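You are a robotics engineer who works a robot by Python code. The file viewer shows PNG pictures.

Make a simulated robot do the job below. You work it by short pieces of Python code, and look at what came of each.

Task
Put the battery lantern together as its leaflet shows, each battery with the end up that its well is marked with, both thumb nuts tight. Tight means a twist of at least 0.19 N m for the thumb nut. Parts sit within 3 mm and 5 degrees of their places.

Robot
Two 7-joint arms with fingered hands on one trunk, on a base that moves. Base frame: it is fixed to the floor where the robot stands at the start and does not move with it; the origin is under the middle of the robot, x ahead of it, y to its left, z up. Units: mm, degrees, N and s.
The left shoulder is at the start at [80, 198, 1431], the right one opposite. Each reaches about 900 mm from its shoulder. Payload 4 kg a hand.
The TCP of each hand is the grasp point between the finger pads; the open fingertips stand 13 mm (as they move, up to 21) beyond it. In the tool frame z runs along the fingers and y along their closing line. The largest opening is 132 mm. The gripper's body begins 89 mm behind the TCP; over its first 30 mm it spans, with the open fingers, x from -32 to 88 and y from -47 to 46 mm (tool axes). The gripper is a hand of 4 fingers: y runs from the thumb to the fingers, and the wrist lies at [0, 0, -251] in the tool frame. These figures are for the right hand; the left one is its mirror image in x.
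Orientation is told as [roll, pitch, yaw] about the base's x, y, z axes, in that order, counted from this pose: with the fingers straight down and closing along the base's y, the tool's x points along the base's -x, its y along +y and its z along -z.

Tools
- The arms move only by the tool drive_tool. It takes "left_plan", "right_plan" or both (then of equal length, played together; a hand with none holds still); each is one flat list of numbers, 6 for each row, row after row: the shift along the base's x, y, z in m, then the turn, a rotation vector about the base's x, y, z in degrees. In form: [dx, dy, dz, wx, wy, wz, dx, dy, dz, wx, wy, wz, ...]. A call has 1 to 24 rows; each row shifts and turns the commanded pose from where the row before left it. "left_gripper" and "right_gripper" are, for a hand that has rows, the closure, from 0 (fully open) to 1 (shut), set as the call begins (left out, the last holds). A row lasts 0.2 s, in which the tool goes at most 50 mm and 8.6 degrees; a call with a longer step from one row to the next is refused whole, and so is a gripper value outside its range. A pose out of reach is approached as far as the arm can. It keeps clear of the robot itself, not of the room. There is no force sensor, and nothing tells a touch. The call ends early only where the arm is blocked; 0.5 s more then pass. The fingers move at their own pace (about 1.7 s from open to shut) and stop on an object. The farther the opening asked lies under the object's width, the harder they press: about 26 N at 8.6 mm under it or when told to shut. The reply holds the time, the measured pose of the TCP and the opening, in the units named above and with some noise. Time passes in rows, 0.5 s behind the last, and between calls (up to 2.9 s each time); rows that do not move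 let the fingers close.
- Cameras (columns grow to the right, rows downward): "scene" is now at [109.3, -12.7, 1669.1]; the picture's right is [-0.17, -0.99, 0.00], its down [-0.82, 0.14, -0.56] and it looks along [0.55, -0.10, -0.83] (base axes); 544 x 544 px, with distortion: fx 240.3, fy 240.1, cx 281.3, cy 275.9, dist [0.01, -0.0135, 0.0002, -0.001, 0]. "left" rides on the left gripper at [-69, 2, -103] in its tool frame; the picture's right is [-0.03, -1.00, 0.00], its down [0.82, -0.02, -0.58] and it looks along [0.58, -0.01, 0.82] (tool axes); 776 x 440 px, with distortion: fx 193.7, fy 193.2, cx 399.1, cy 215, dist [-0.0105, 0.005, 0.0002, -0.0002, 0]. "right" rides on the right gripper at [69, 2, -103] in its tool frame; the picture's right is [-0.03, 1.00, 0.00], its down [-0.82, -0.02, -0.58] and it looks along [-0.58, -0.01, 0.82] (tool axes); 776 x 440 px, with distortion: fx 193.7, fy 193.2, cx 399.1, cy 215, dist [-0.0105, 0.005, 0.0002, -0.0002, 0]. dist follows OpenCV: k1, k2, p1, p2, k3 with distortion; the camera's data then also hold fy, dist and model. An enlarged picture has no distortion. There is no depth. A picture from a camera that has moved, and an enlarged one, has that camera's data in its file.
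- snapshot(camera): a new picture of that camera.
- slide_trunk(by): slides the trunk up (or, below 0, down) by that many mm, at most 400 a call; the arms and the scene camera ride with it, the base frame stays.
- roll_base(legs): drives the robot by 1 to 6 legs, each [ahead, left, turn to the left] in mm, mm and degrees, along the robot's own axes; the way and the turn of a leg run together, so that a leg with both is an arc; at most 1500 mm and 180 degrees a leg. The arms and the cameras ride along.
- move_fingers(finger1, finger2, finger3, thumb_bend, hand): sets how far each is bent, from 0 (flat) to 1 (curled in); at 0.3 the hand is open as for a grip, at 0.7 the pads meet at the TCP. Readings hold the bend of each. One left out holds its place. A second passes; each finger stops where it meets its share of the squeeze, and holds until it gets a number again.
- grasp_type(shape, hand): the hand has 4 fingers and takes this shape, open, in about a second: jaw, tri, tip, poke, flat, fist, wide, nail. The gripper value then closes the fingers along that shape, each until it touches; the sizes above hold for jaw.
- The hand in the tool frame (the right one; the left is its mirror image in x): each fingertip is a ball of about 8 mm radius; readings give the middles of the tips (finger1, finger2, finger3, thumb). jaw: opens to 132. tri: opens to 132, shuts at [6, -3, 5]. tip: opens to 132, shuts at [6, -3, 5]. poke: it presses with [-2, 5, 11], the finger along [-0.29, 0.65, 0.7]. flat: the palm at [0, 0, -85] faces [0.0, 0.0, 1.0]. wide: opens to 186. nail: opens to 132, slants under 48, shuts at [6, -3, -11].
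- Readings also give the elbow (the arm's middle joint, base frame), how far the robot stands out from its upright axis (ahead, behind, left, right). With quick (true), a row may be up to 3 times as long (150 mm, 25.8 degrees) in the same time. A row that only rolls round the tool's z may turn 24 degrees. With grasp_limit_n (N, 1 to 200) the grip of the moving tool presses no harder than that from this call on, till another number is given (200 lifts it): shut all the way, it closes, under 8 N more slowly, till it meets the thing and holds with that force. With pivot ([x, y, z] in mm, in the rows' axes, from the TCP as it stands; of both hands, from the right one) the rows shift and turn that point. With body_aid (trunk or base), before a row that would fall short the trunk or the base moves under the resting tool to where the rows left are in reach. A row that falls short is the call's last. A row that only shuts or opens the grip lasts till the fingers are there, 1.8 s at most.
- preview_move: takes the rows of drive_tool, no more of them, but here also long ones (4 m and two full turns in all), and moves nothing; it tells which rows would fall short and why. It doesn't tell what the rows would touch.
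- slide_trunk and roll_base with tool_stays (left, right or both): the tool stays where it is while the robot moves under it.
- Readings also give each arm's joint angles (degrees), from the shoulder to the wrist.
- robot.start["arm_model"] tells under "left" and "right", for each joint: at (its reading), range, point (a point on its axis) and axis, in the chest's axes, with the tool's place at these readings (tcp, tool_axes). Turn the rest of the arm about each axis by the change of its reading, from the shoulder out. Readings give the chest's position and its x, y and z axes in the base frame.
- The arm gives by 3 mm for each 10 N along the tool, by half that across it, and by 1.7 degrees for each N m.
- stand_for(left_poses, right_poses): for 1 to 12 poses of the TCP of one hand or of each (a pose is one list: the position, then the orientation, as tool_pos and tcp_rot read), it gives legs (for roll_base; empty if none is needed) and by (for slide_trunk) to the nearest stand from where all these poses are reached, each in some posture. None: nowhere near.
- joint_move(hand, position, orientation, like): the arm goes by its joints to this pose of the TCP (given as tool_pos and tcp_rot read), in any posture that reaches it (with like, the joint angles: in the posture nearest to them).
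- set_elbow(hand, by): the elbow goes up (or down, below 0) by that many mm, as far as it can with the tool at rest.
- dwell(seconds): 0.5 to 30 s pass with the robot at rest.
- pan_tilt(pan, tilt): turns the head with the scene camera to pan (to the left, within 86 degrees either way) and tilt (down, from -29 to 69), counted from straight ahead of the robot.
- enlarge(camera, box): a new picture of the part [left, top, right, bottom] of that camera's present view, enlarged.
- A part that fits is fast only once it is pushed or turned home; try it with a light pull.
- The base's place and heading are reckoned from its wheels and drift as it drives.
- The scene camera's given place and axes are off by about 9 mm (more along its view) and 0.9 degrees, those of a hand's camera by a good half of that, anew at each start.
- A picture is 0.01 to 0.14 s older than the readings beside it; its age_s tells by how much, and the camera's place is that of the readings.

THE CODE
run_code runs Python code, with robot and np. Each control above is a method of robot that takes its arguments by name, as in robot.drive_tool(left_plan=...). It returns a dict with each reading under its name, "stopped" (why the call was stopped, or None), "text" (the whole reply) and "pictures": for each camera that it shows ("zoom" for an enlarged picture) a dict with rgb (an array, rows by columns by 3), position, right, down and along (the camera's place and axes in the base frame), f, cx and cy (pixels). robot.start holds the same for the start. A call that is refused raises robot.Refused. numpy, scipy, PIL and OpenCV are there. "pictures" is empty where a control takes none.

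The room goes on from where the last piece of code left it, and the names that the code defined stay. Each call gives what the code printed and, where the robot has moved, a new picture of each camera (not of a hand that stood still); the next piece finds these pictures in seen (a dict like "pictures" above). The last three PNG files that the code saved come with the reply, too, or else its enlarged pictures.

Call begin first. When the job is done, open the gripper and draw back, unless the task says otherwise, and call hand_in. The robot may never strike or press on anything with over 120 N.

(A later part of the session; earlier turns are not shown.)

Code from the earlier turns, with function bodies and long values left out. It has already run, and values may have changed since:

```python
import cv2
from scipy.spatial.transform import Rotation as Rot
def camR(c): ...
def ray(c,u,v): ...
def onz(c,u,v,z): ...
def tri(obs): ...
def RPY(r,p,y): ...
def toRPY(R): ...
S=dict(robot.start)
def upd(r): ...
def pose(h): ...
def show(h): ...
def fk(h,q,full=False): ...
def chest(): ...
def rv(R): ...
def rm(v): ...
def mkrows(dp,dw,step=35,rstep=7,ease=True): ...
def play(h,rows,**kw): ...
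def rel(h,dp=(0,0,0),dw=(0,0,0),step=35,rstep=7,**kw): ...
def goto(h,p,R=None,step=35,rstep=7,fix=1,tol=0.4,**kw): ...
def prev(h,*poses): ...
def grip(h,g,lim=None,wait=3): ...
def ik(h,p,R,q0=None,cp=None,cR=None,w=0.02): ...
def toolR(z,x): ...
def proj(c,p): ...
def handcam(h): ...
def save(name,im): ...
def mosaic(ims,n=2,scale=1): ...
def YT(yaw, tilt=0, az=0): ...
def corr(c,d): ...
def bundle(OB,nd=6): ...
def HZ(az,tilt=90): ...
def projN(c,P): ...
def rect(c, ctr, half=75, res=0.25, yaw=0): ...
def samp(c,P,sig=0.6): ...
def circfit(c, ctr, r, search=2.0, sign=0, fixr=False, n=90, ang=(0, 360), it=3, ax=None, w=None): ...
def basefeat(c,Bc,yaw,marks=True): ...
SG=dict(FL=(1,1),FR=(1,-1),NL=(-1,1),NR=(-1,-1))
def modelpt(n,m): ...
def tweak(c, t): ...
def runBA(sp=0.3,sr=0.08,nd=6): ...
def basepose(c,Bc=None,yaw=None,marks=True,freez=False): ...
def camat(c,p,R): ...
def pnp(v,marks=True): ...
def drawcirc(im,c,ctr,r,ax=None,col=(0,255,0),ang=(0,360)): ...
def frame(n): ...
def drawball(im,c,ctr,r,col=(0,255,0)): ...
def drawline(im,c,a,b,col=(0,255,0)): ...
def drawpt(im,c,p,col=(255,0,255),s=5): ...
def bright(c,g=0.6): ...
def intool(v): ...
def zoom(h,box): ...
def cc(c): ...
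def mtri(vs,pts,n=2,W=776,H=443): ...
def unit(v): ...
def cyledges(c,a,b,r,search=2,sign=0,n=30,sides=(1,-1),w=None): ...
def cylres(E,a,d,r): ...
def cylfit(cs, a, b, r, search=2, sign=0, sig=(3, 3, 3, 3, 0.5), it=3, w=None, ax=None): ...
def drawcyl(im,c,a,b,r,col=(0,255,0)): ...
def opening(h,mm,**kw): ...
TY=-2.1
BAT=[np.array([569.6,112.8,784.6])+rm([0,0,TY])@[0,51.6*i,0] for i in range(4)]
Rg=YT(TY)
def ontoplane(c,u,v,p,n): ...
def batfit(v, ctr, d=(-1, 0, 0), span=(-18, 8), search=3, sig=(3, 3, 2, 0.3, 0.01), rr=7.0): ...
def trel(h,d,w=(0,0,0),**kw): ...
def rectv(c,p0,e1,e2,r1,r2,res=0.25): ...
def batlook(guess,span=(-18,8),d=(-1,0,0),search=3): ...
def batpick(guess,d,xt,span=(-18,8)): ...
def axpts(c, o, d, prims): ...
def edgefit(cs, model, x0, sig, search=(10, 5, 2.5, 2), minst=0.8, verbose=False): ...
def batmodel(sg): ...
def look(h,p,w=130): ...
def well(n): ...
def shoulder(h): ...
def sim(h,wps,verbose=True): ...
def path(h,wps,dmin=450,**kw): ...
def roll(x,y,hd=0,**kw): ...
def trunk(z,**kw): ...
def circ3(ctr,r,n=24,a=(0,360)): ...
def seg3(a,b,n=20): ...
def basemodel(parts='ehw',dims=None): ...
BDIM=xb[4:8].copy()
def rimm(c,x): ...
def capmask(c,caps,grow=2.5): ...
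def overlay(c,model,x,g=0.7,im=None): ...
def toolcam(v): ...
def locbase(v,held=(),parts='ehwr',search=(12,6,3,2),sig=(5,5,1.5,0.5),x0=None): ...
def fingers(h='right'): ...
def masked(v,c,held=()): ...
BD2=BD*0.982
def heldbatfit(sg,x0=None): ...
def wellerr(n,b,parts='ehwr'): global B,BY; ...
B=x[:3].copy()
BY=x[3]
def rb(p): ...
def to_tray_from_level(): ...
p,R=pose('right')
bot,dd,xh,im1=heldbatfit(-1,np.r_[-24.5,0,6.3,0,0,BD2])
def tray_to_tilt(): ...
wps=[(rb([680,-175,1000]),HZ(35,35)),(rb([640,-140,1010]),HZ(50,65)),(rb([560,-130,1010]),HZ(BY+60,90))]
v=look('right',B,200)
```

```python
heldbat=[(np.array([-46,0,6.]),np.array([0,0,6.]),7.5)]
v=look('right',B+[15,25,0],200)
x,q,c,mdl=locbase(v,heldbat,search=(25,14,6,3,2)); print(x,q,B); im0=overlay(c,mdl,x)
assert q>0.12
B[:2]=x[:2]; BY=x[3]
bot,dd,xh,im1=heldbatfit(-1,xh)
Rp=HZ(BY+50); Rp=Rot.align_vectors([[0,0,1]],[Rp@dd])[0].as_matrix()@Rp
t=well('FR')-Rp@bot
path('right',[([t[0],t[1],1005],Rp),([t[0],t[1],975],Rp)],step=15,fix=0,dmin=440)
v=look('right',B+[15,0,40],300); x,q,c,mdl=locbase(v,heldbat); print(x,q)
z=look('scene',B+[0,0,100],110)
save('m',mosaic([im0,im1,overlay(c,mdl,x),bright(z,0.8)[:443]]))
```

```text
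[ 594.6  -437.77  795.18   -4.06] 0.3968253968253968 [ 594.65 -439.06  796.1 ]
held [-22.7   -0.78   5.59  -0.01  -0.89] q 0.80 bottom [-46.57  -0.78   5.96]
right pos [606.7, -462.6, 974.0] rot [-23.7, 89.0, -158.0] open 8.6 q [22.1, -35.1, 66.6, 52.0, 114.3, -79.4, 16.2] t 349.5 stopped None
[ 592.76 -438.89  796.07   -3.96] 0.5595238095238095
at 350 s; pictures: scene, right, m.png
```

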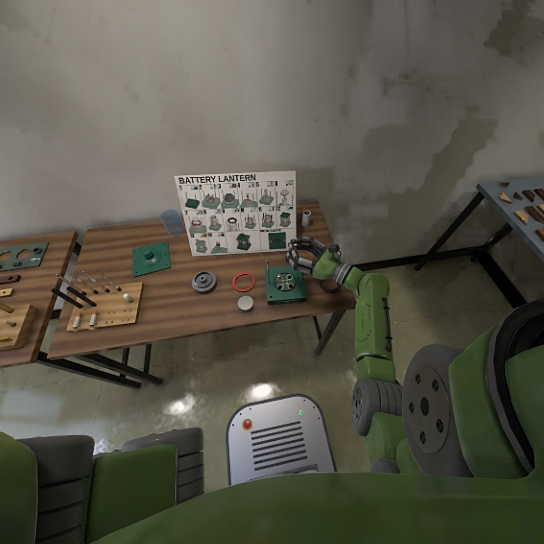

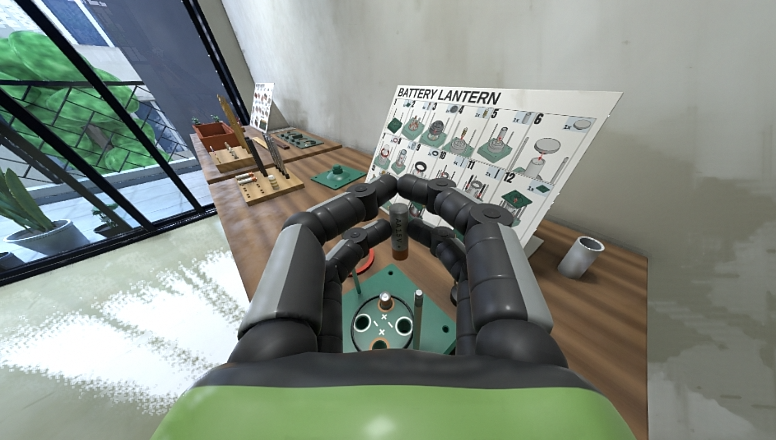

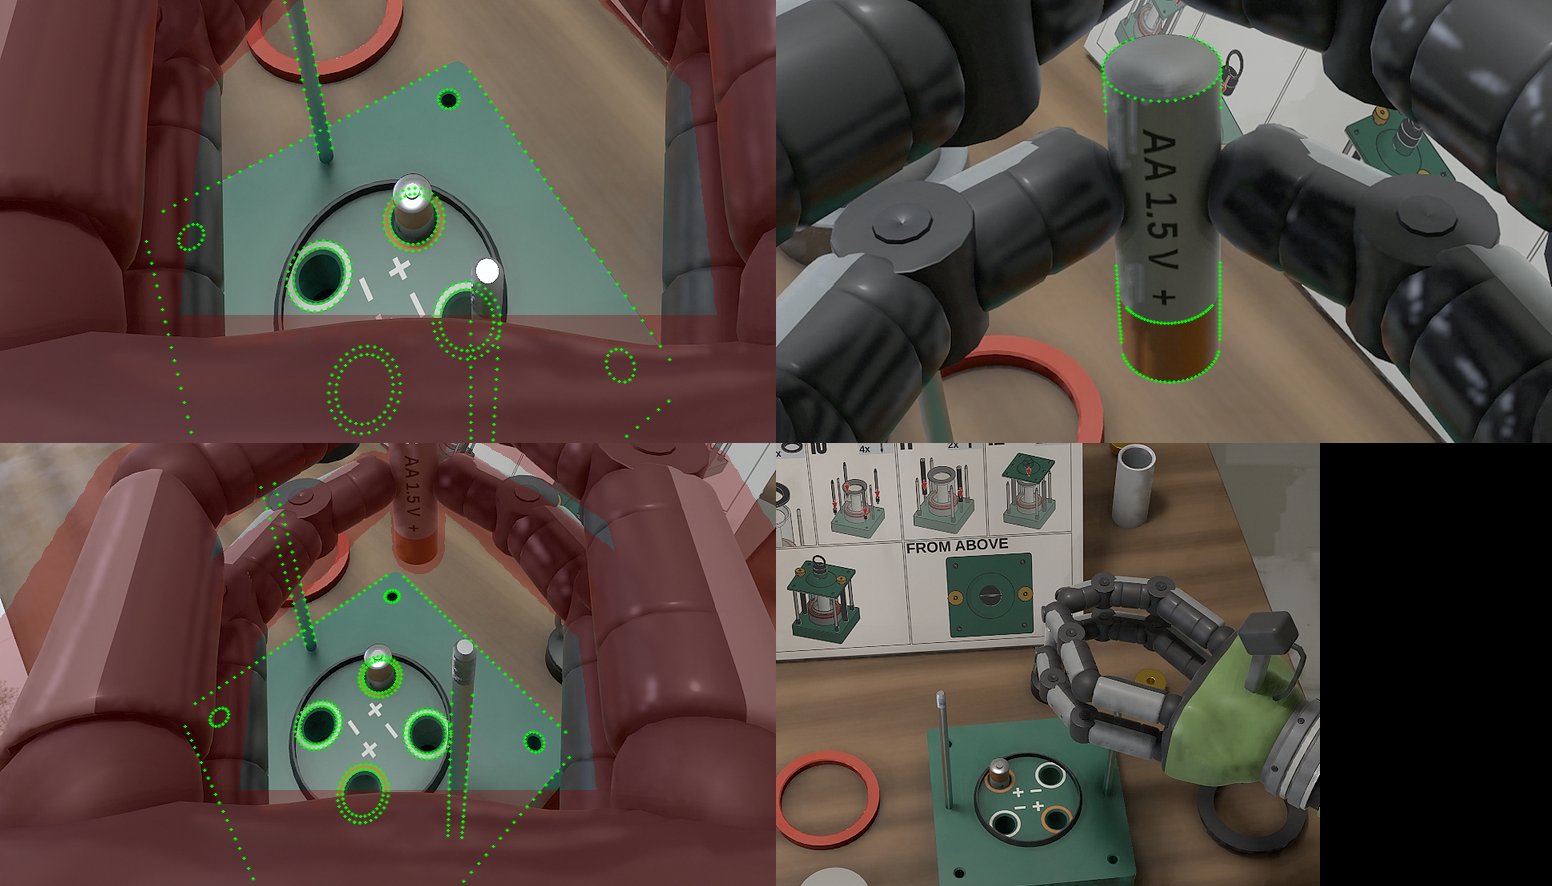

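```python
B[:2]=(B[:2]+x[:2])/2; B[2]=796
def batalign(n,Rp):
    path('right',[(well(n)+[0,0,28]-Rp@bot,Rp),(well(n)+[0,0,11]-Rp@bot,Rp)],step=12,fix=0,dmin=430)
    e,x,im2=wellerr(n,bot); assert np.linalg.norm(e[:2])<5
    rel('right',[e[0],e[1],e[2]+5],step=4)
    e,x,im3=wellerr(n,bot); return e,im2,im3
e,im2,im3=batalign('FR',Rp)
save('m',mosaic([im2,im3]))
```

```text
right pos [607.0, -463.7, 853.9] rot [-7.3, 89.4, -141.6] open 8.6 q [22.5, -17.3, 45.0, 37.3, 123.1, -82.4, -3.0] t 352.9 stopped None
base [ 594.09 -437.71  796.26   -4.08] q 0.17 well-bottom [  1.51   1.14 -11.01]
base [ 592.4  -439.48  798.81   -3.35] q 0.09 well-bottom [-2.73 -1.61 -2.26]
at 354 s; pictures: scene, right, m.png
```

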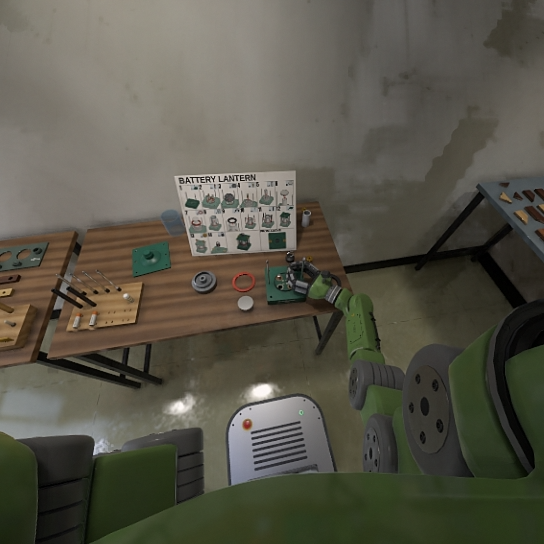

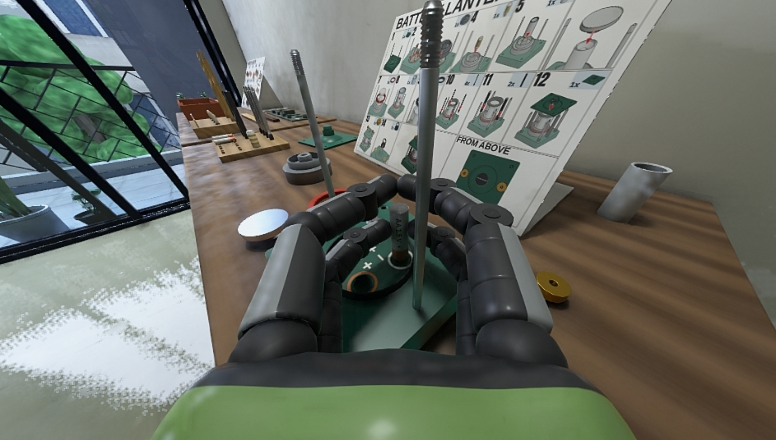

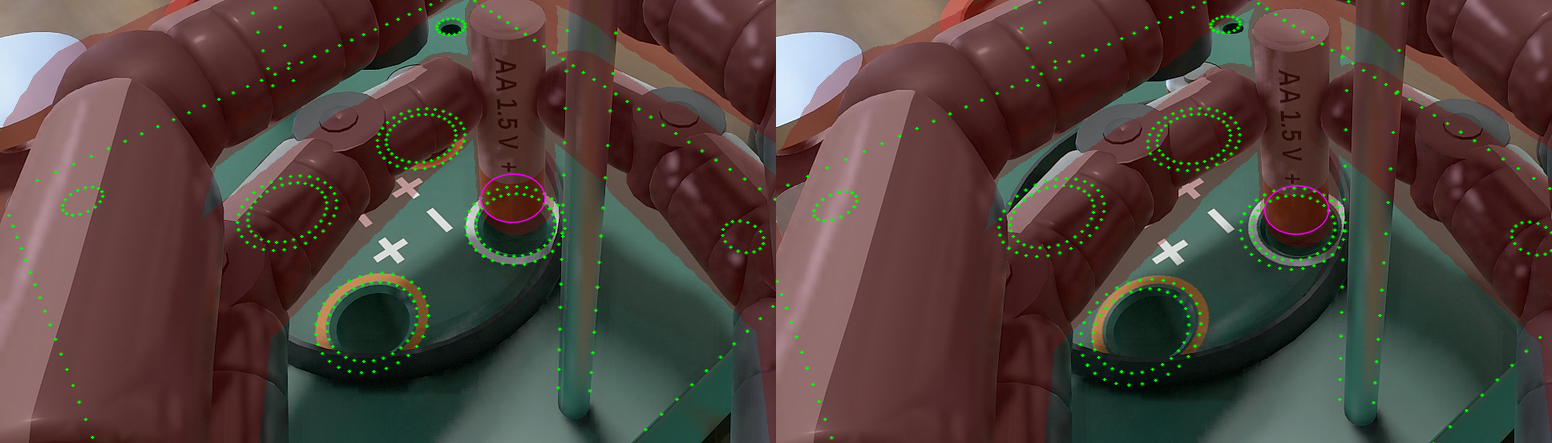

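```python
def locbase2(v,held=(),parts='ehwr',rng=2.0,sig=(3,3,1.0,0.3),x0=None):
    c=masked(v,toolcam(v),held); mdl=basemodel(parts,BDIM); best=None; x0=np.r_[B,BY] if x0 is None else x0
    for dx in(0,-rng,rng):
        for dy in(0,-rng,rng):
            x,q=edgefit([c],mdl,x0+[dx,dy,0,0],sig,search=(6,3,2))
            if best is None or q>best[1]: best=(x,q)
    x,q=edgefit([c],mdl,best[0],sig,search=(2.5,2))
    return x,q,c,mdl
def wellerr(n,b,parts='ehwr'):
    v=look('right',B*0.5+well(n)*0.5,200); x,q,c,mdl=locbase2(v,heldbat,parts=parts); p,R=v['tool']
    a_,b_=SG[n]; w=x[:3]+rm([0,0,x[3]])@np.array([19.04*a_,19.04*b_,0]); e=w-(p+R@b)
    print('base',x,'q %.2f'%q,'well-bottom',e); im=overlay(c,mdl,x); drawcirc(im,c,p+R@b,7,col=(255,0,255)); return e,x,im
e,x,im=wellerr('FR',bot); save('m',im)
```

```text
base [ 595.02 -438.91  797.31   -4.07] q 0.14 well-bottom [-0.36 -1.26 -3.76]
at 354 s; pictures: m.png
```

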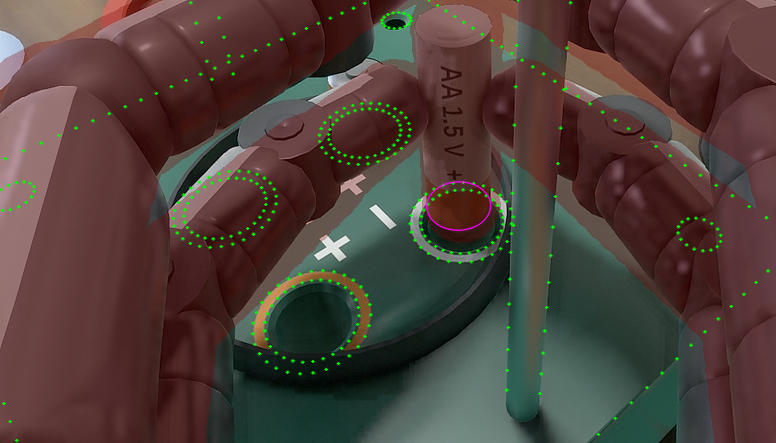

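```python
def batinsert(n,e,sg,depth=10):
    rel('right',[e[0],e[1],e[2]-3],step=2.5)
    p,R=pose('right'); v=look('right',p+R@[-30,0,6],130); im1=overlay(intool(v),batmodel(sg),xh)
    def topfit(v):
        mdl=lambda c,x: axpts(c,x[:3],dd,[('c',xh[6]/2,xh[5],-150,150,40),('s',xh[6]/2-6,xh[6]/2-1,xh[5],6)])
        x,q=edgefit([intool(v)],mdl,xh[:3],[3,2,0.2],search=(20,10,4,2)); print('slip',x-xh[:3],q); return np.linalg.norm(x-xh[:3])
    if topfit(v)>1.3: save('m',im1); raise Exception('battery slipped')
    rel('right',[0,0,-(depth-3)],step=2.5)
    p,R=pose('right'); v=look('right',p+R@[-30,0,6],130); im2=overlay(intool(v),batmodel(sg),xh)
    if topfit(v)>1.3: save('m',mosaic([im1,im2])); raise Exception('battery slipped')
    opening('right',19)
    v=look('right',p+R@[-40,0,6],130); save('m',mosaic([im1,im2,bright(v)]))
batinsert('FR',np.array([-0.2,-0.6,-4.4]),-1)
```

```text
slip [2.06 0.47 0.38] 0.46153846153846156
Traceback (most recent call last):
  File "code64", line 14, in <module>
    batinsert('FR',np.array([-0.2,-0.6,-4.4]),-1)
    ~~~~~~~~~^^^^^^^^^^^^^^^^^^^^^^^^^^^^^^^^^^^^
  File "code64", line 8, in batinsert
    if topfit(v)>1.3: save('m',im1); raise Exception('battery slipped')
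                                     ^^^^^^^^^^^^^^^^^^^^^^^^^^^^^^^^^^
Exception: battery slipped
at 355 s; pictures: scene, right, m.png
```

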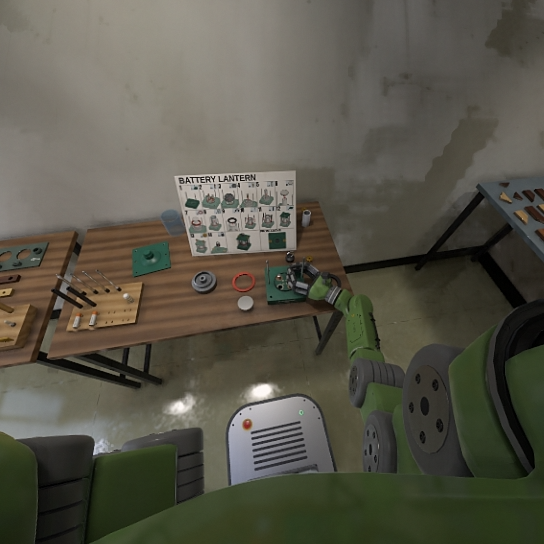

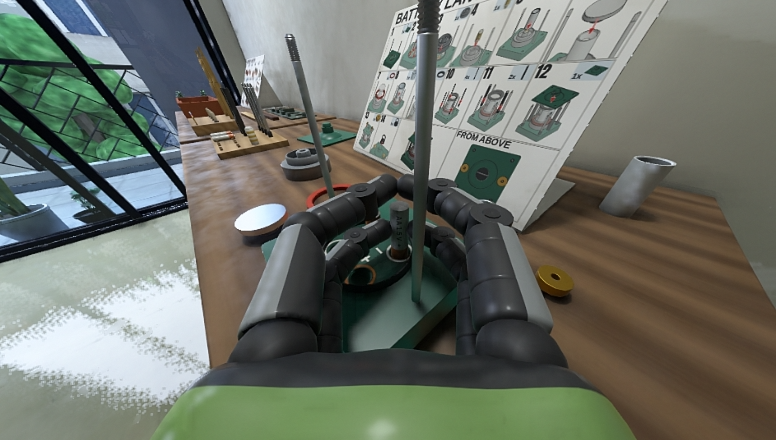

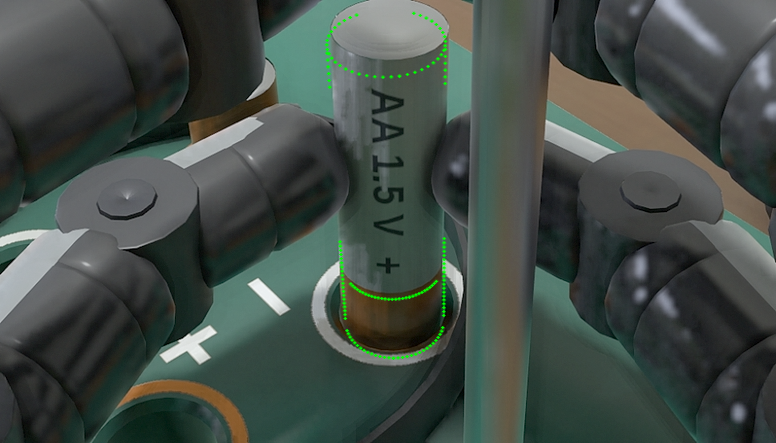

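```python
p,R=pose('right'); v=look('right',p+R@[-26,0,6],130); c=intool(v)
def batmodel_top(sg):
    def mdl(c,x):
        d=unit([1,np.radians(x[3]),np.radians(x[4])]); r,L,ol=x[5:8]
        return axpts(c,x[:3],d,[('c',L/2,r,-150,150,40),('c',sg*(L/2-ol),r,-55,55),('s',-L/2+8,-L/2+16,r),('s',L/2-10,L/2-1,r,10)])
    return mdl
x2,q=edgefit([c],batmodel_top(-1),np.r_[xh[:3]+[1.5,0,0],xh[3:]],[3,2,1,5,5,0,0,0],search=(12,8,4,2.5,2)); print(xh,x2,q); print(S['right_fingertips'])
e,x,im=wellerr('FR',bot)
z=look('scene',well('FR')+[0,0,20],45)
save('m',mosaic([overlay(c,batmodel_top(-1),x2),im,bright(z,0.7)[50:493],cv2.resize(bright(v,0.6)[220:441,200:588],(776,443))]))
```

```text
[-22.7   -0.78   5.59  -0.01  -0.89   6.97  47.76  11.64] [-21.81  -0.81   6.1    1.13   1.97   6.97  47.76  11.64] 0.9307692307692308
[[17.5, 6.5, 2.8], [-17.8, 12.1, 5.0], [-18.1, -12.7, 5.3], [17.9, -8.2, 3.7]]
base [ 594.6  -438.45  796.19   -3.67] q 0.13 well-bottom [-0.13  0.52  3.22]
at 355 s; pictures: m.png
```

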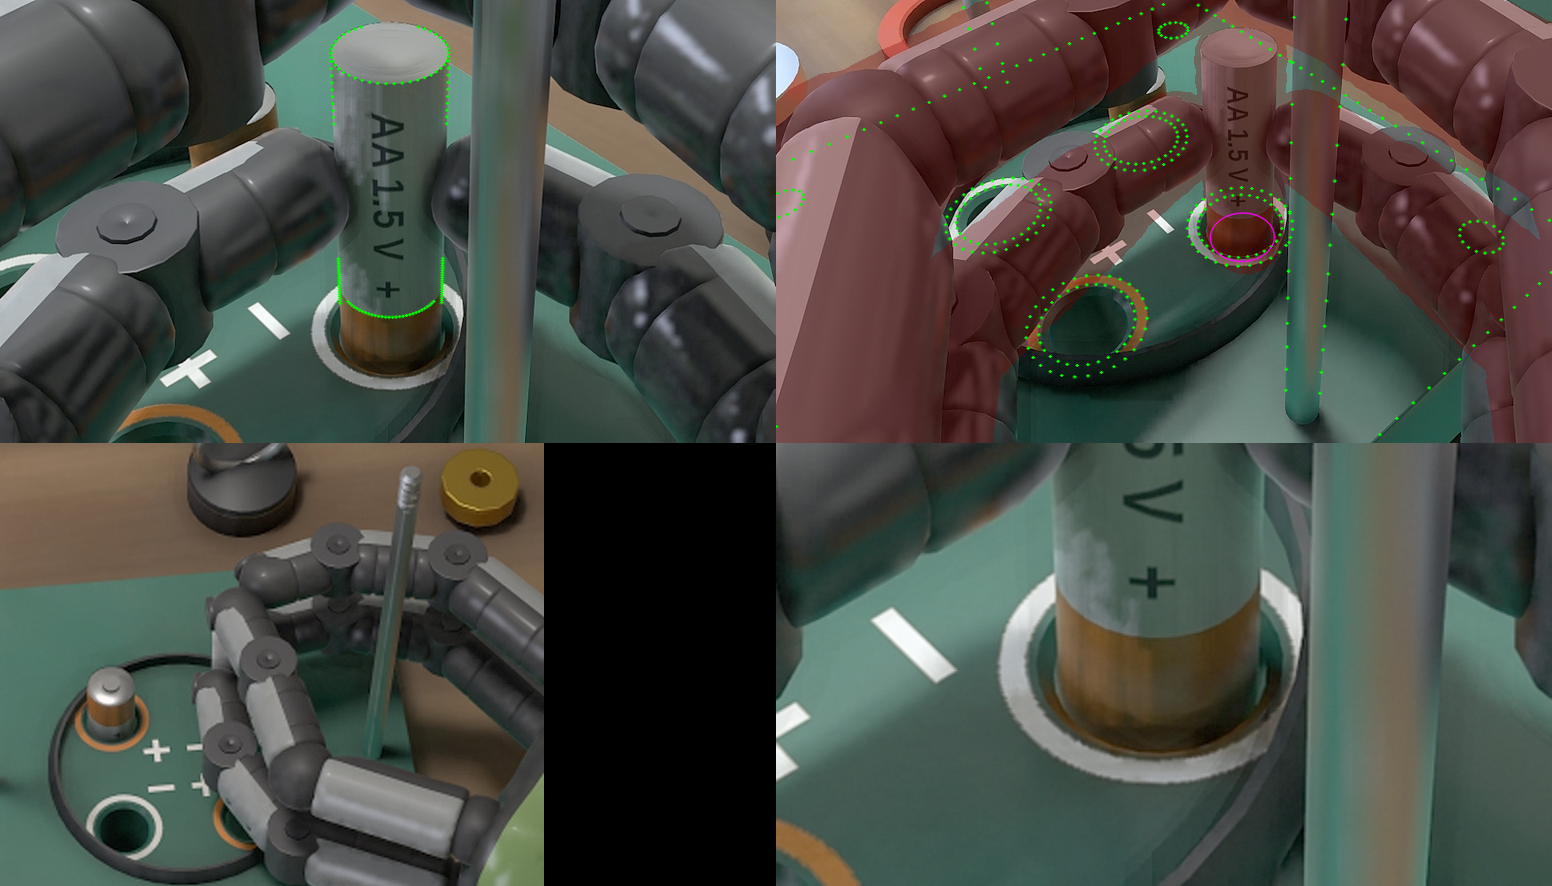

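```python
trel('right',[0,-0.5,-1.1]); rel('right',[0,0,-3.5],step=2)
p,R=pose('right'); v=look('right',p+R@[-26,0,6],130); c=intool(v)
x3,q=edgefit([c],batmodel_top(-1),x2,[3,2,1,5,5,0,0,0],search=(12,8,4,2.5,2)); print(x3,q); im1=overlay(c,batmodel_top(-1),x3)
if x3[0]-x2[0]<1:
    rel('right',[0,0,-4],step=2)
    p,R=pose('right'); v=look('right',p+R@[-26,0,6],130); c=intool(v)
    x4,q=edgefit([c],batmodel_top(-1),x3,[3,2,1,5,5,0,0,0],search=(12,8,4,2.5,2)); print(x4,q); im2=overlay(c,batmodel_top(-1),x4)
    save('m',mosaic([im1,im2]))
else: save('m',im1)
```

```text
[-21.75  -0.83   6.4    1.31  -0.73   6.97  47.76  11.64] 0.9
[-21.7   -0.81   6.12   1.14   0.77   6.97  47.76  11.64] 0.8692307692307693
at 357 s; pictures: scene, right, m.png
```

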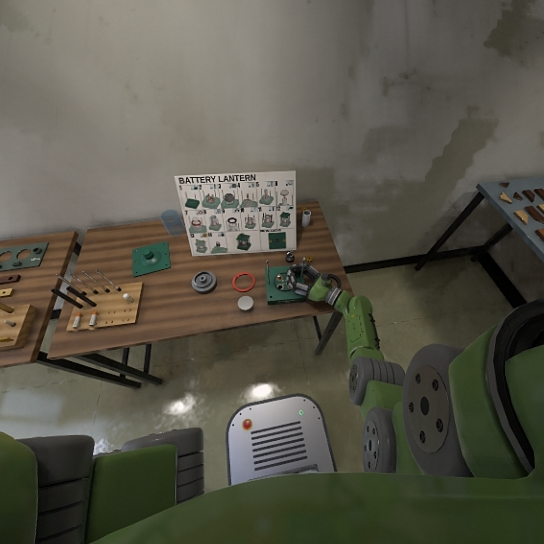

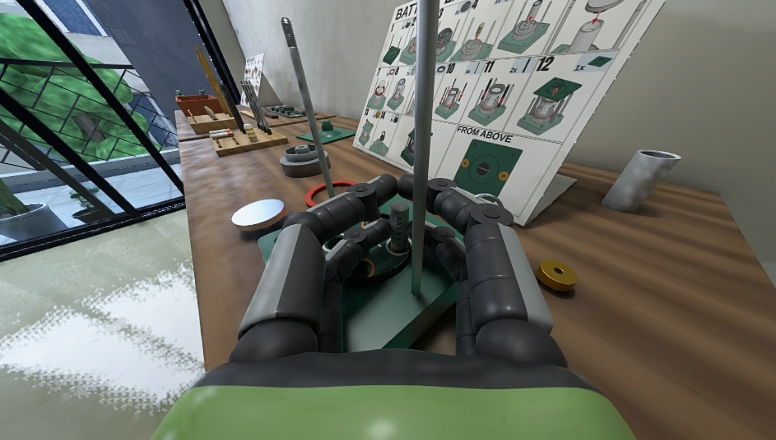

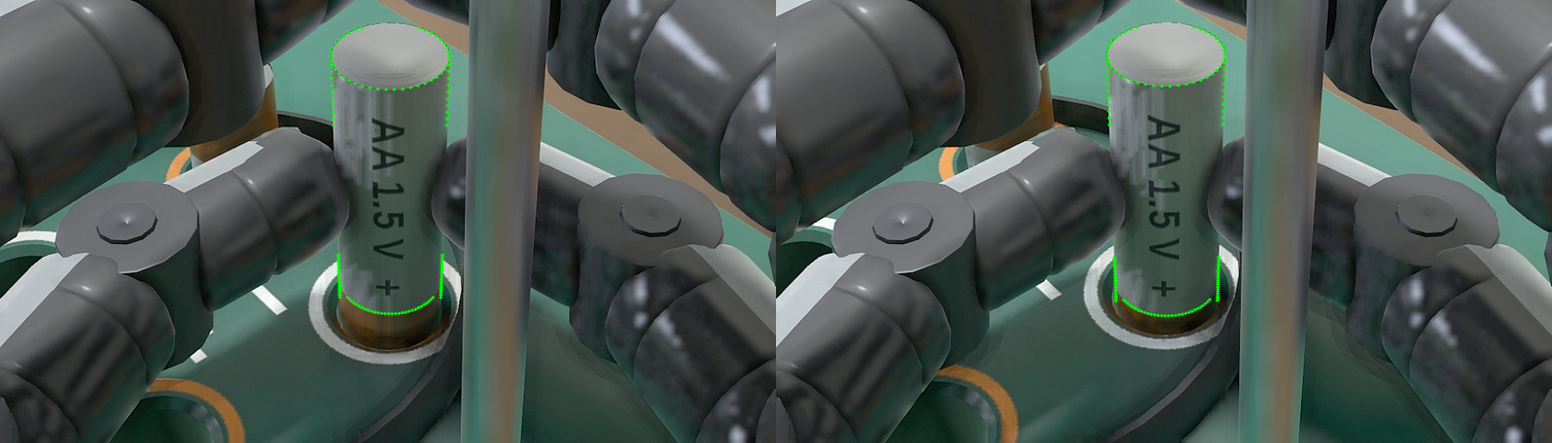

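```python
opening('right',19)
p,R=pose('right'); v1=look('right',p+R@[-40,0,6],130)
path('right',[(p+[0,0,60],R)],step=15,fix=0,dmin=430)
v2=look('right',B,170)
save('m',mosaic([bright(v1),bright(v2)]))
```

```text
open 19.6 tips [[18.1, 17.2, 4.6], [-17.9, 18.4, 4.7], [-16.9, -18.0, 4.9], [18.2, -16.7, 4.9]] [0.65, 0.64, 0.64, 0.64]
right pos [608.2, -464.2, 892.6] rot [-3.2, 89.3, -137.5] open 19.6 q [22.4, -23.1, 51.2, 43.0, 120.2, -81.0, 3.1] t 360.4 stopped None
at 360 s; pictures: scene, right, m.png
```

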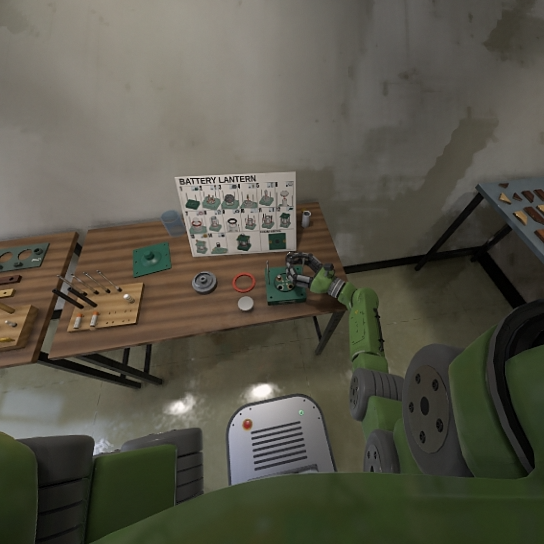

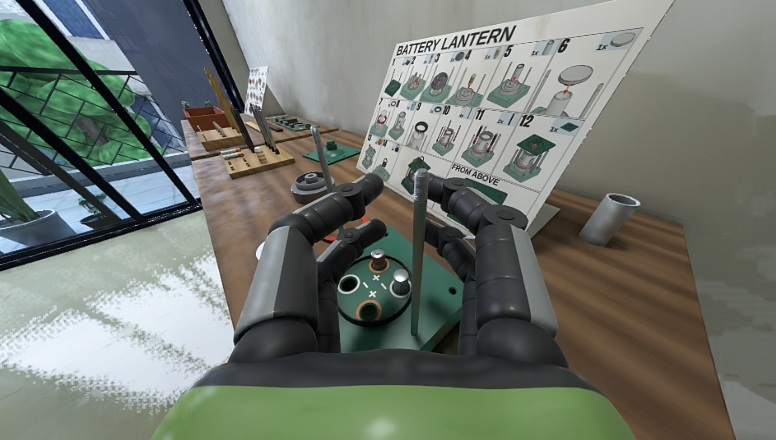

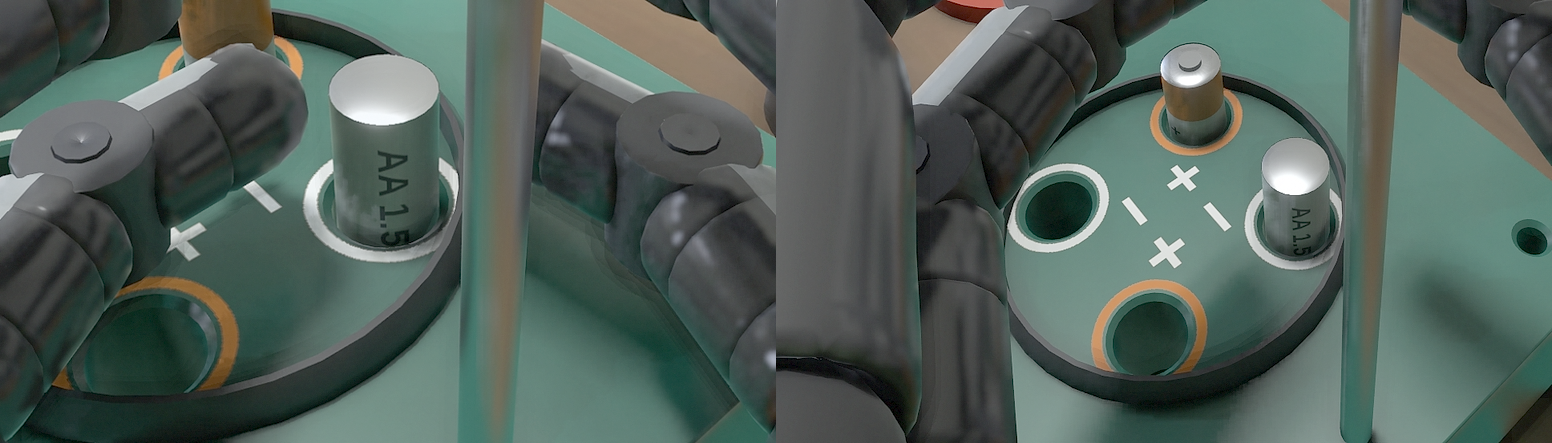

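```python
trunk(1420); show('right')
assert pose('right')[0][2]>990
roll(-20,200)
wps=[(rb([620,-160,1050]),HZ(45,70)),(rb([650,-185,1060]),HZ(30,35)),(rb([580,-195,1010]),HZ(10,8))]
sim('right',wps); path('right',wps,step=30,rstep=6,fix=0)
trunk(1309)
path('right',[(rb([560,-195,900]),YT(-90)),(rb([560,-195,900]),YT(TY))],rstep=8.4,fix=0)
opening('right',24,lim=5)
path('right',[([520,210,860],Rg),(BAT[2]-Rg@[-24,0,40],Rg)],step=25,fix=0)
ctr,d,v=batlook([-22,0,40],search=5); save('b',bright(v,0.8))
```

```text
chest [52.2, -327.8, 1414.0] None
right pos [607.7, -463.7, 998.9] rot [-0.5, 89.3, -134.7] open 19.6 q [22.4, -25.1, 55.4, 40.7, 120.3, -81.1, 3.0] t 362.1 stopped None
robot [-19.5, 196.0, 1.4] [-19.3, 192.9, 1412.2] None
  q [ 21 -22  72  40  90 -78  31] d 480
  q [  9 -11  85  28  47 -89  78] d 470
  q [   2   -5   88   14   36 -108  114] d 487
{'dmin': 456, 'dmax': 503, 'J2min': -26, 'J6min': 77, 'J7': (12, 114), 'err': np.float64(0.0)}
right pos [559.4, -1.5, 1011.1] rot [0.0, 8.0, -170.3] open 19.6 q [2.5, -6.2, 86.9, 18.4, 37.7, -111.1, 115.5] t 372.1 stopped None
chest [-21.2, 196.0, 1309.8] None
right pos [537.9, 2.5, 901.2] rot [0.1, 0.3, -2.5] open 19.6 q [1.4, 0.5, 66.8, 38.4, 50.0, -134.3, -37.5] t 379.4 stopped None
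open 24.2 tips [[17.8, 19.4, 5.4], [-18.5, 20.3, 5.3], [-18.0, -20.6, 5.4], [17.7, -19.5, 5.3]] [0.63, 0.63, 0.63, 0.63]
right pos [551.2, 216.6, 825.7] rot [0.1, 0.1, -2.0] open 24.2 q [-22.4, 19.9, 44.8, 26.8, 36.5, -111.5, -27.8] t 384.2 stopped None
bat ctr [-23.75  -1.56  42.94] dir [-57.3   0.1  -0. ] e 0.003 tcp [551.2 216.6 825.7]
at 384 s; pictures: scene, right, left, b.png
```

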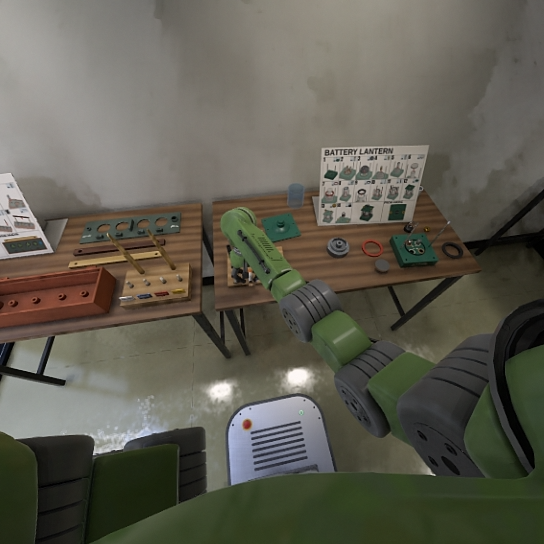

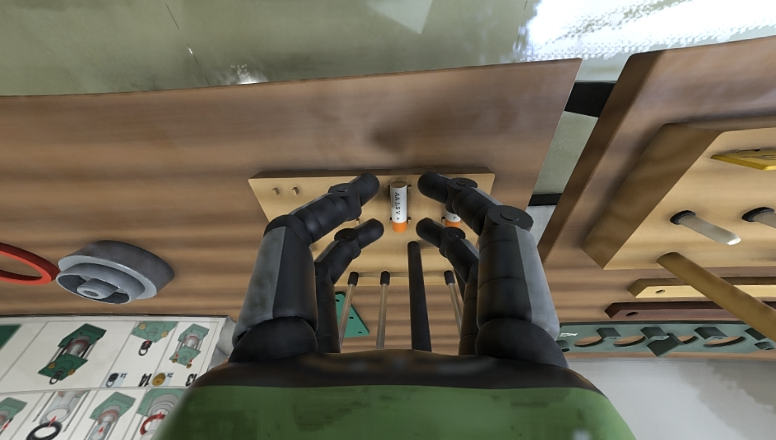

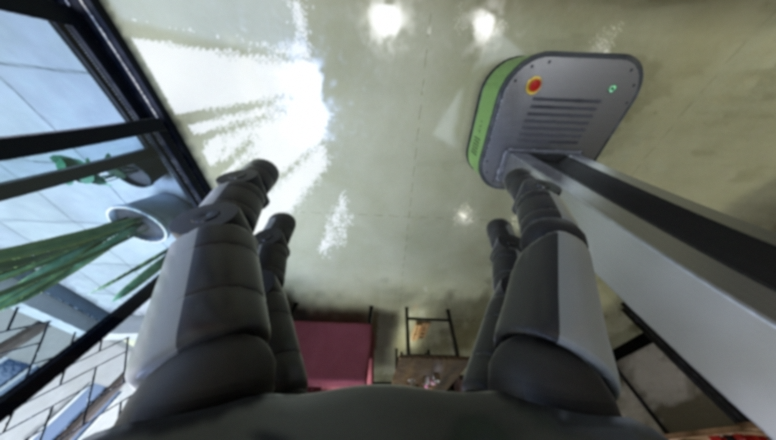

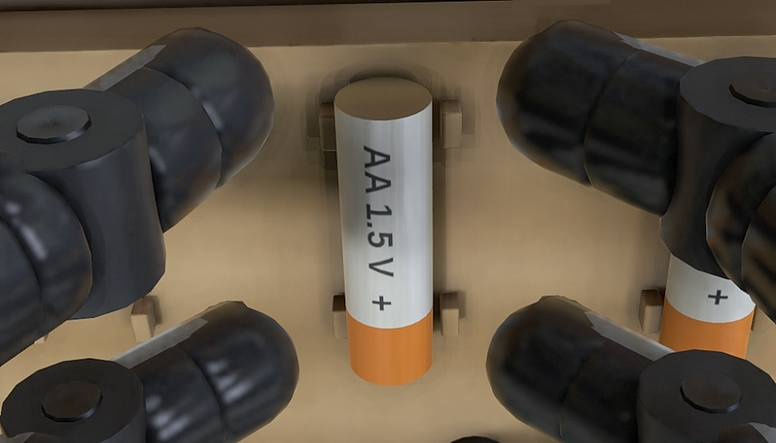

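```python
v=batpick(np.array([-23.7,-1.5,43.]),(-1,0,0),-25.5)
bot,dd,xh,im1=heldbatfit(-1,np.r_[-24.5,0,6.3,0,0,BD2]); save('m',im1)
assert abs(bot[0]+47)<4 and abs(bot[2]-6)<3
def tray_to_front(az=20):
    tray_to_tilt()
    path('right',[(rb([700,-185,990]),HZ(30,35)),(rb([680,-215,990]),HZ(30,60)),(rb([555,-255,890]),HZ(BY+az,90))],step=25,rstep=5,fix=0,dmin=445)
    roll(-75,190); roll(-75,-200); show('right')
tray_to_front()
```

```text
bat ctr [-23.8   -1.57  43.06] dir [-57.3   0.1  -0. ] e 0.001 tcp [551.2 216.6 825.7]
bat ctr [-26.45   0.93  14.63] dir [-57.3   0.1  -0. ] e 0.001 tcp [547.3 215.  797. ]
bat ctr [-25.05  -0.57   9.65] dir [-57.3   0.1   0. ] e 0.000 tcp [548.5 215.8 793.4]
bat ctr [-25.55   0.24   7.27] dir [-57.3   0.1  -0. ] e 0.001 tcp [549.5 214.9 790.3]
open 7.2 tips [[17.6, 5.8, 3.7], [-17.7, 13.8, 4.7], [-17.6, -11.0, 5.0], [18.2, -8.6, 3.9]] [0.71, 0.66, 0.68, 0.69]
4.6 [[18.0, 9.4, 4.8], [-17.5, 13.6, 5.2], [-18.3, -11.2, 5.8], [17.7, -11.6, 5.1]]
held [-23.67  -0.19   7.2    0.25  -2.91] q 0.93 bottom [-47.52  -0.29   8.41]
right pos [563.1, 2.4, 899.7] rot [0.1, 7.7, -170.1] open 5.0 q [1.9, -4.9, 86.4, 16.9, 37.2, -110.6, 115.5] t 401.4 stopped None
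right pos [536.0, -59.6, 891.2] rot [-89.2, 89.8, 106.9] open 5.0 q [30.7, -33.7, 45.8, 63.4, 118.6, -54.8, -5.4] t 408.5 stopped None
robot [-77.9, 187.3, 1.6] [-77.3, 190.3, 1300.4] None
robot [-70.5, -195.4, 1.9] [-72.2, -191.1, 1300.3] None
right pos [486.6, -445.0, 892.9] rot [141.0, 89.8, -22.8] open 5.0 q [30.8, -33.6, 45.7, 63.3, 118.8, -54.9, -5.6] t 412.8 stopped None
at 413 s; pictures: scene, right, left, m.png
```

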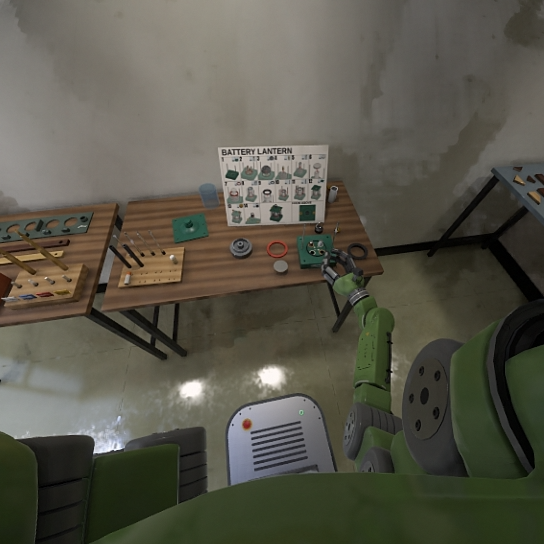

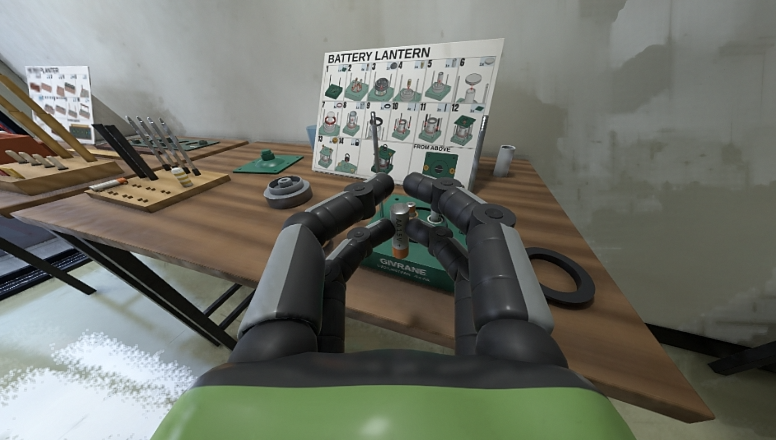

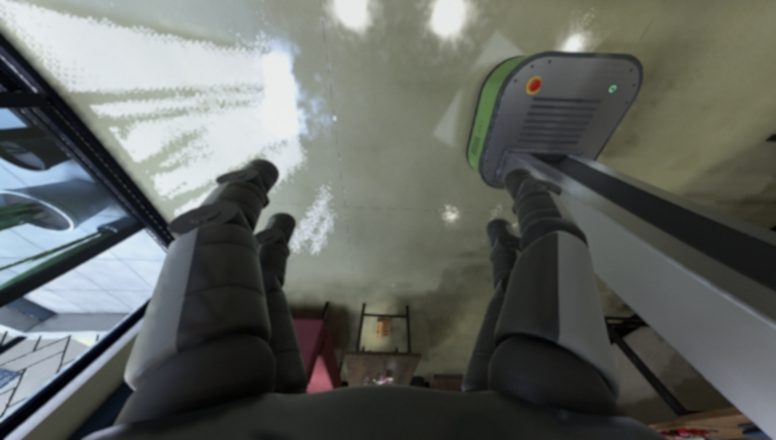

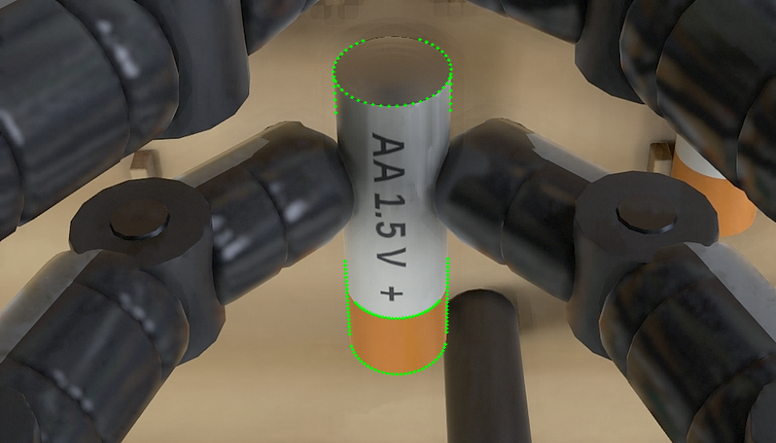

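```python
def front_approach(n,az,sg):
    global B,BY,bot,dd,xh,Rp
    Rp=HZ(BY+az)
    path('right',[(well(n)+[0,0,45]-Rp@bot-Rp[:,2]*12,Rp)],step=15,fix=0,dmin=440)
    v=look('right',B,220); x,q,c,mdl=locbase2(v,heldbat,rng=4,sig=(6,6,1,0.7)); print(x,q,B); im0=overlay(c,mdl,x); save('m',im0)
    assert q>0.15
    B[:2]=x[:2]; BY=x[3]
    bot,dd,xh,im1=heldbatfit(sg,xh)
    Rp=HZ(BY+az); Rp=Rot.align_vectors([[0,0,1]],[Rp@dd])[0].as_matrix()@Rp
    e,im2,im3=batalign(n,Rp); save('m',mosaic([im0,im1,im2,im3])); return e
e=front_approach('NL',20,-1)
```

```text
right pos [555.4, -425.2, 887.7] rot [-176.0, 89.8, 20.3] open 5.0 q [21.4, -20.4, 41.3, 53.7, 122.3, -45.0, -13.9] t 414.9 stopped None
[ 595.78 -441.15  794.78   -2.11] 0.10912698412698413 [ 593.68 -438.33  796.  ]
Traceback (most recent call last):
  File "code70", line 12, in <module>
    e=front_approach('NL',20,-1)
  File "code70", line 7, in front_approach
    assert q>0.15
           ^^^^^^
AssertionError
at 415 s; pictures: scene, right, m.png
```

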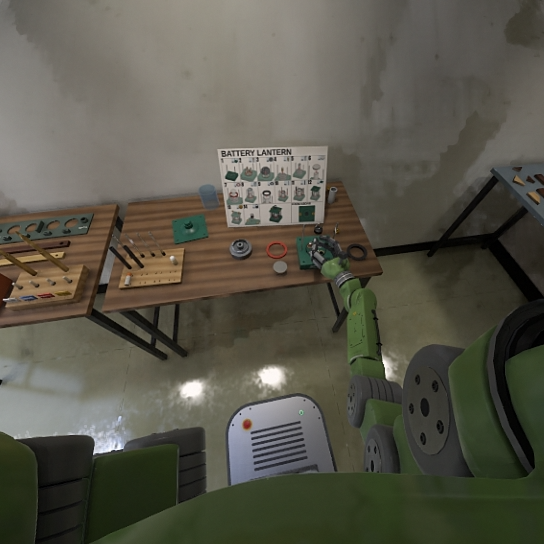

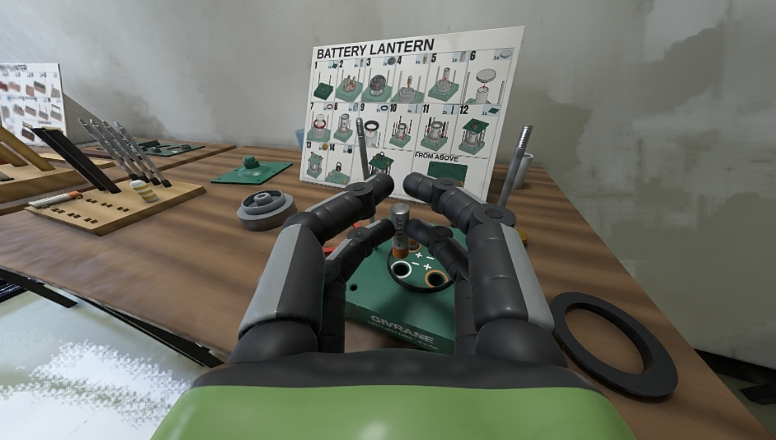

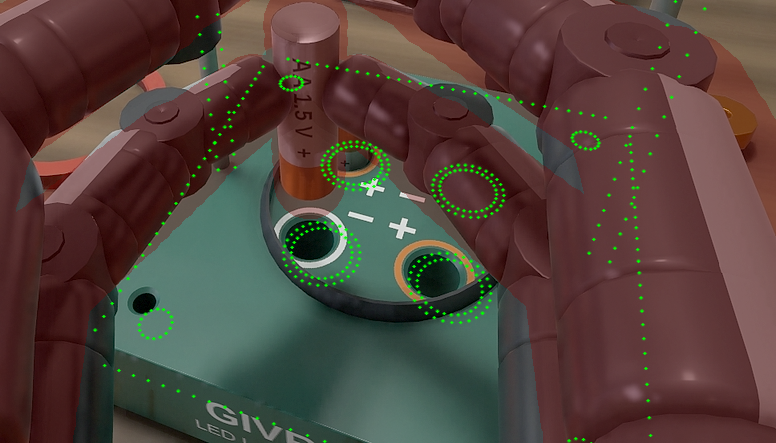

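```python
def coarse(c,mdl,x0,rng=20,st=1.0,yaws=(0,),iy=3):
    im=(255*(c['rgb']/255.)**0.7).astype(np.float32); im=cv2.GaussianBlur(im,(0,0),1.0)
    gx=np.nan_to_num(cv2.Sobel(im,cv2.CV_32F,1,0)/8); gy=np.nan_to_num(cv2.Sobel(im,cv2.CV_32F,0,1)/8)
    J=np.stack([(gx*gx).sum(2),(gx*gy).sum(2),(gy*gy).sum(2)],-1); tr=J[...,0]+J[...,2]; J=J/(tr+16)[...,None]; J=cv2.GaussianBlur(J,(0,0),1.5)
    best=(-1e9,None); g=np.arange(-rng,rng+.01,st); G=np.stack(list(np.meshgrid(g,g))+[np.zeros((len(g),len(g)))],-1).reshape(-1,3)
    for yw in yaws:
        x=np.array(x0,float)
        if yw: x[iy]+=yw
        P,Tn=mdl(c,x); t=projN(c,P+0.01*Tn)-projN(c,P); t/=np.linalg.norm(t,axis=1)[:,None]; nx,ny=-t[:,1],t[:,0]
        uv=projN(c,P[None]+G[:,None]).astype(np.float32); V=cv2.remap(J,uv[...,0],uv[...,1],cv2.INTER_LINEAR)
        sc=(V[...,0]*(nx*nx-ny*ny)+4*V[...,1]*nx*ny+V[...,2]*(ny*ny-nx*nx)).sum(1); k=sc.argmax()
        if sc[k]>best[0]: x[:3]+=G[k]; best=(sc[k],x)
    return best[1]
def locbase2(v,held=(),parts='ehwr',rng=3.0,sig=(3,3,1.0,0.3),x0=None,yaws=(0,)):
    c=masked(v,toolcam(v),held) if v['cam']=='right' else v; mdl=basemodel(parts,BDIM); x0=np.r_[B,BY] if x0 is None else x0
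    x=coarse(c,mdl,x0,rng,0.5 if rng<6 else 1.0,yaws)
    x,q=edgefit([c],mdl,x,sig,search=(5,3,2,2))
    return x,q,c,mdl
v=look('right',B,220); x,q,c,mdl=locbase2(v,heldbat,rng=20,sig=(3,3,1,0.7),yaws=(-1.5,0,1.5)); print(x,q,B); save('m',overlay(c,mdl,x))
```

```text
[ 598.4  -436.99  796.67   -3.86] 0.24206349206349206 [ 593.68 -438.33  796.  ]
at 415 s; pictures: m.png
```

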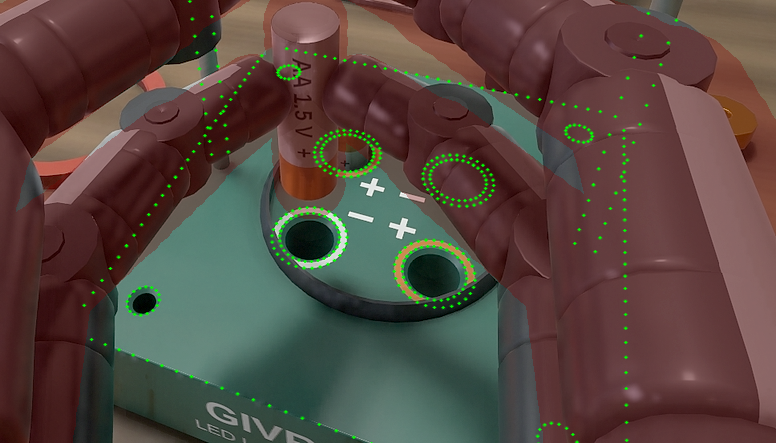

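```python
B[:2]=x[:2]; BY=x[3]
def front_approach(n,az,sg,move=True):
    global B,BY,bot,dd,xh,Rp
    Rp=HZ(BY+az)
    path('right',[(well(n)+[0,0,45]-Rp@bot-Rp[:,2]*12,Rp)],step=15,fix=0,dmin=440)
    v=look('right',B,220); x,q,c,mdl=locbase2(v,heldbat,rng=18,sig=(3,3,1,0.7),yaws=(-1.5,0,1.5)); print(x,q,B); im0=overlay(c,mdl,x); save('m',im0)
    assert q>0.15
    B[:2]=x[:2]; BY=x[3]
    bot,dd,xh,im1=heldbatfit(sg,xh)
    Rp=HZ(BY+az); Rp=Rot.align_vectors([[0,0,1]],[Rp@dd])[0].as_matrix()@Rp; print('tool z',Rp[:,2])
    e,im2,im3=batalign(n,Rp); save('m',mosaic([im0,im1,im2,im3])); return e
e=front_approach('NL',20,-1)
```

```text
right pos [561.1, -423.7, 887.5] rot [-34.0, 89.5, 161.7] open 5.0 q [20.3, -20.2, 41.5, 53.6, 121.7, -42.9, -13.9] t 415.6 stopped None
[ 598.49 -438.21  796.1    -3.9 ] 0.26587301587301587 [ 598.4  -436.99  796.  ]
held [-24.28  -0.27   8.6    0.1   -2.72] q 0.94 bottom [-48.14  -0.31   9.74]
tool z [ 0.96  0.28 -0.05]
right pos [573.0, -419.8, 857.2] rot [-2.3, 87.3, -166.5] open 5.0 q [19.0, -14.1, 36.1, 49.2, 123.7, -42.0, -18.2] t 417.3 stopped None
base [ 598.15 -438.25  797.55   -4.07] q 0.11 well-bottom [  0.44  -0.53 -11.11]
base [ 599.4  -437.44  795.54   -4.  ] q 0.11 well-bottom [-0.29  0.72 -4.95]
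at 418 s; pictures: scene, right, m.png
```

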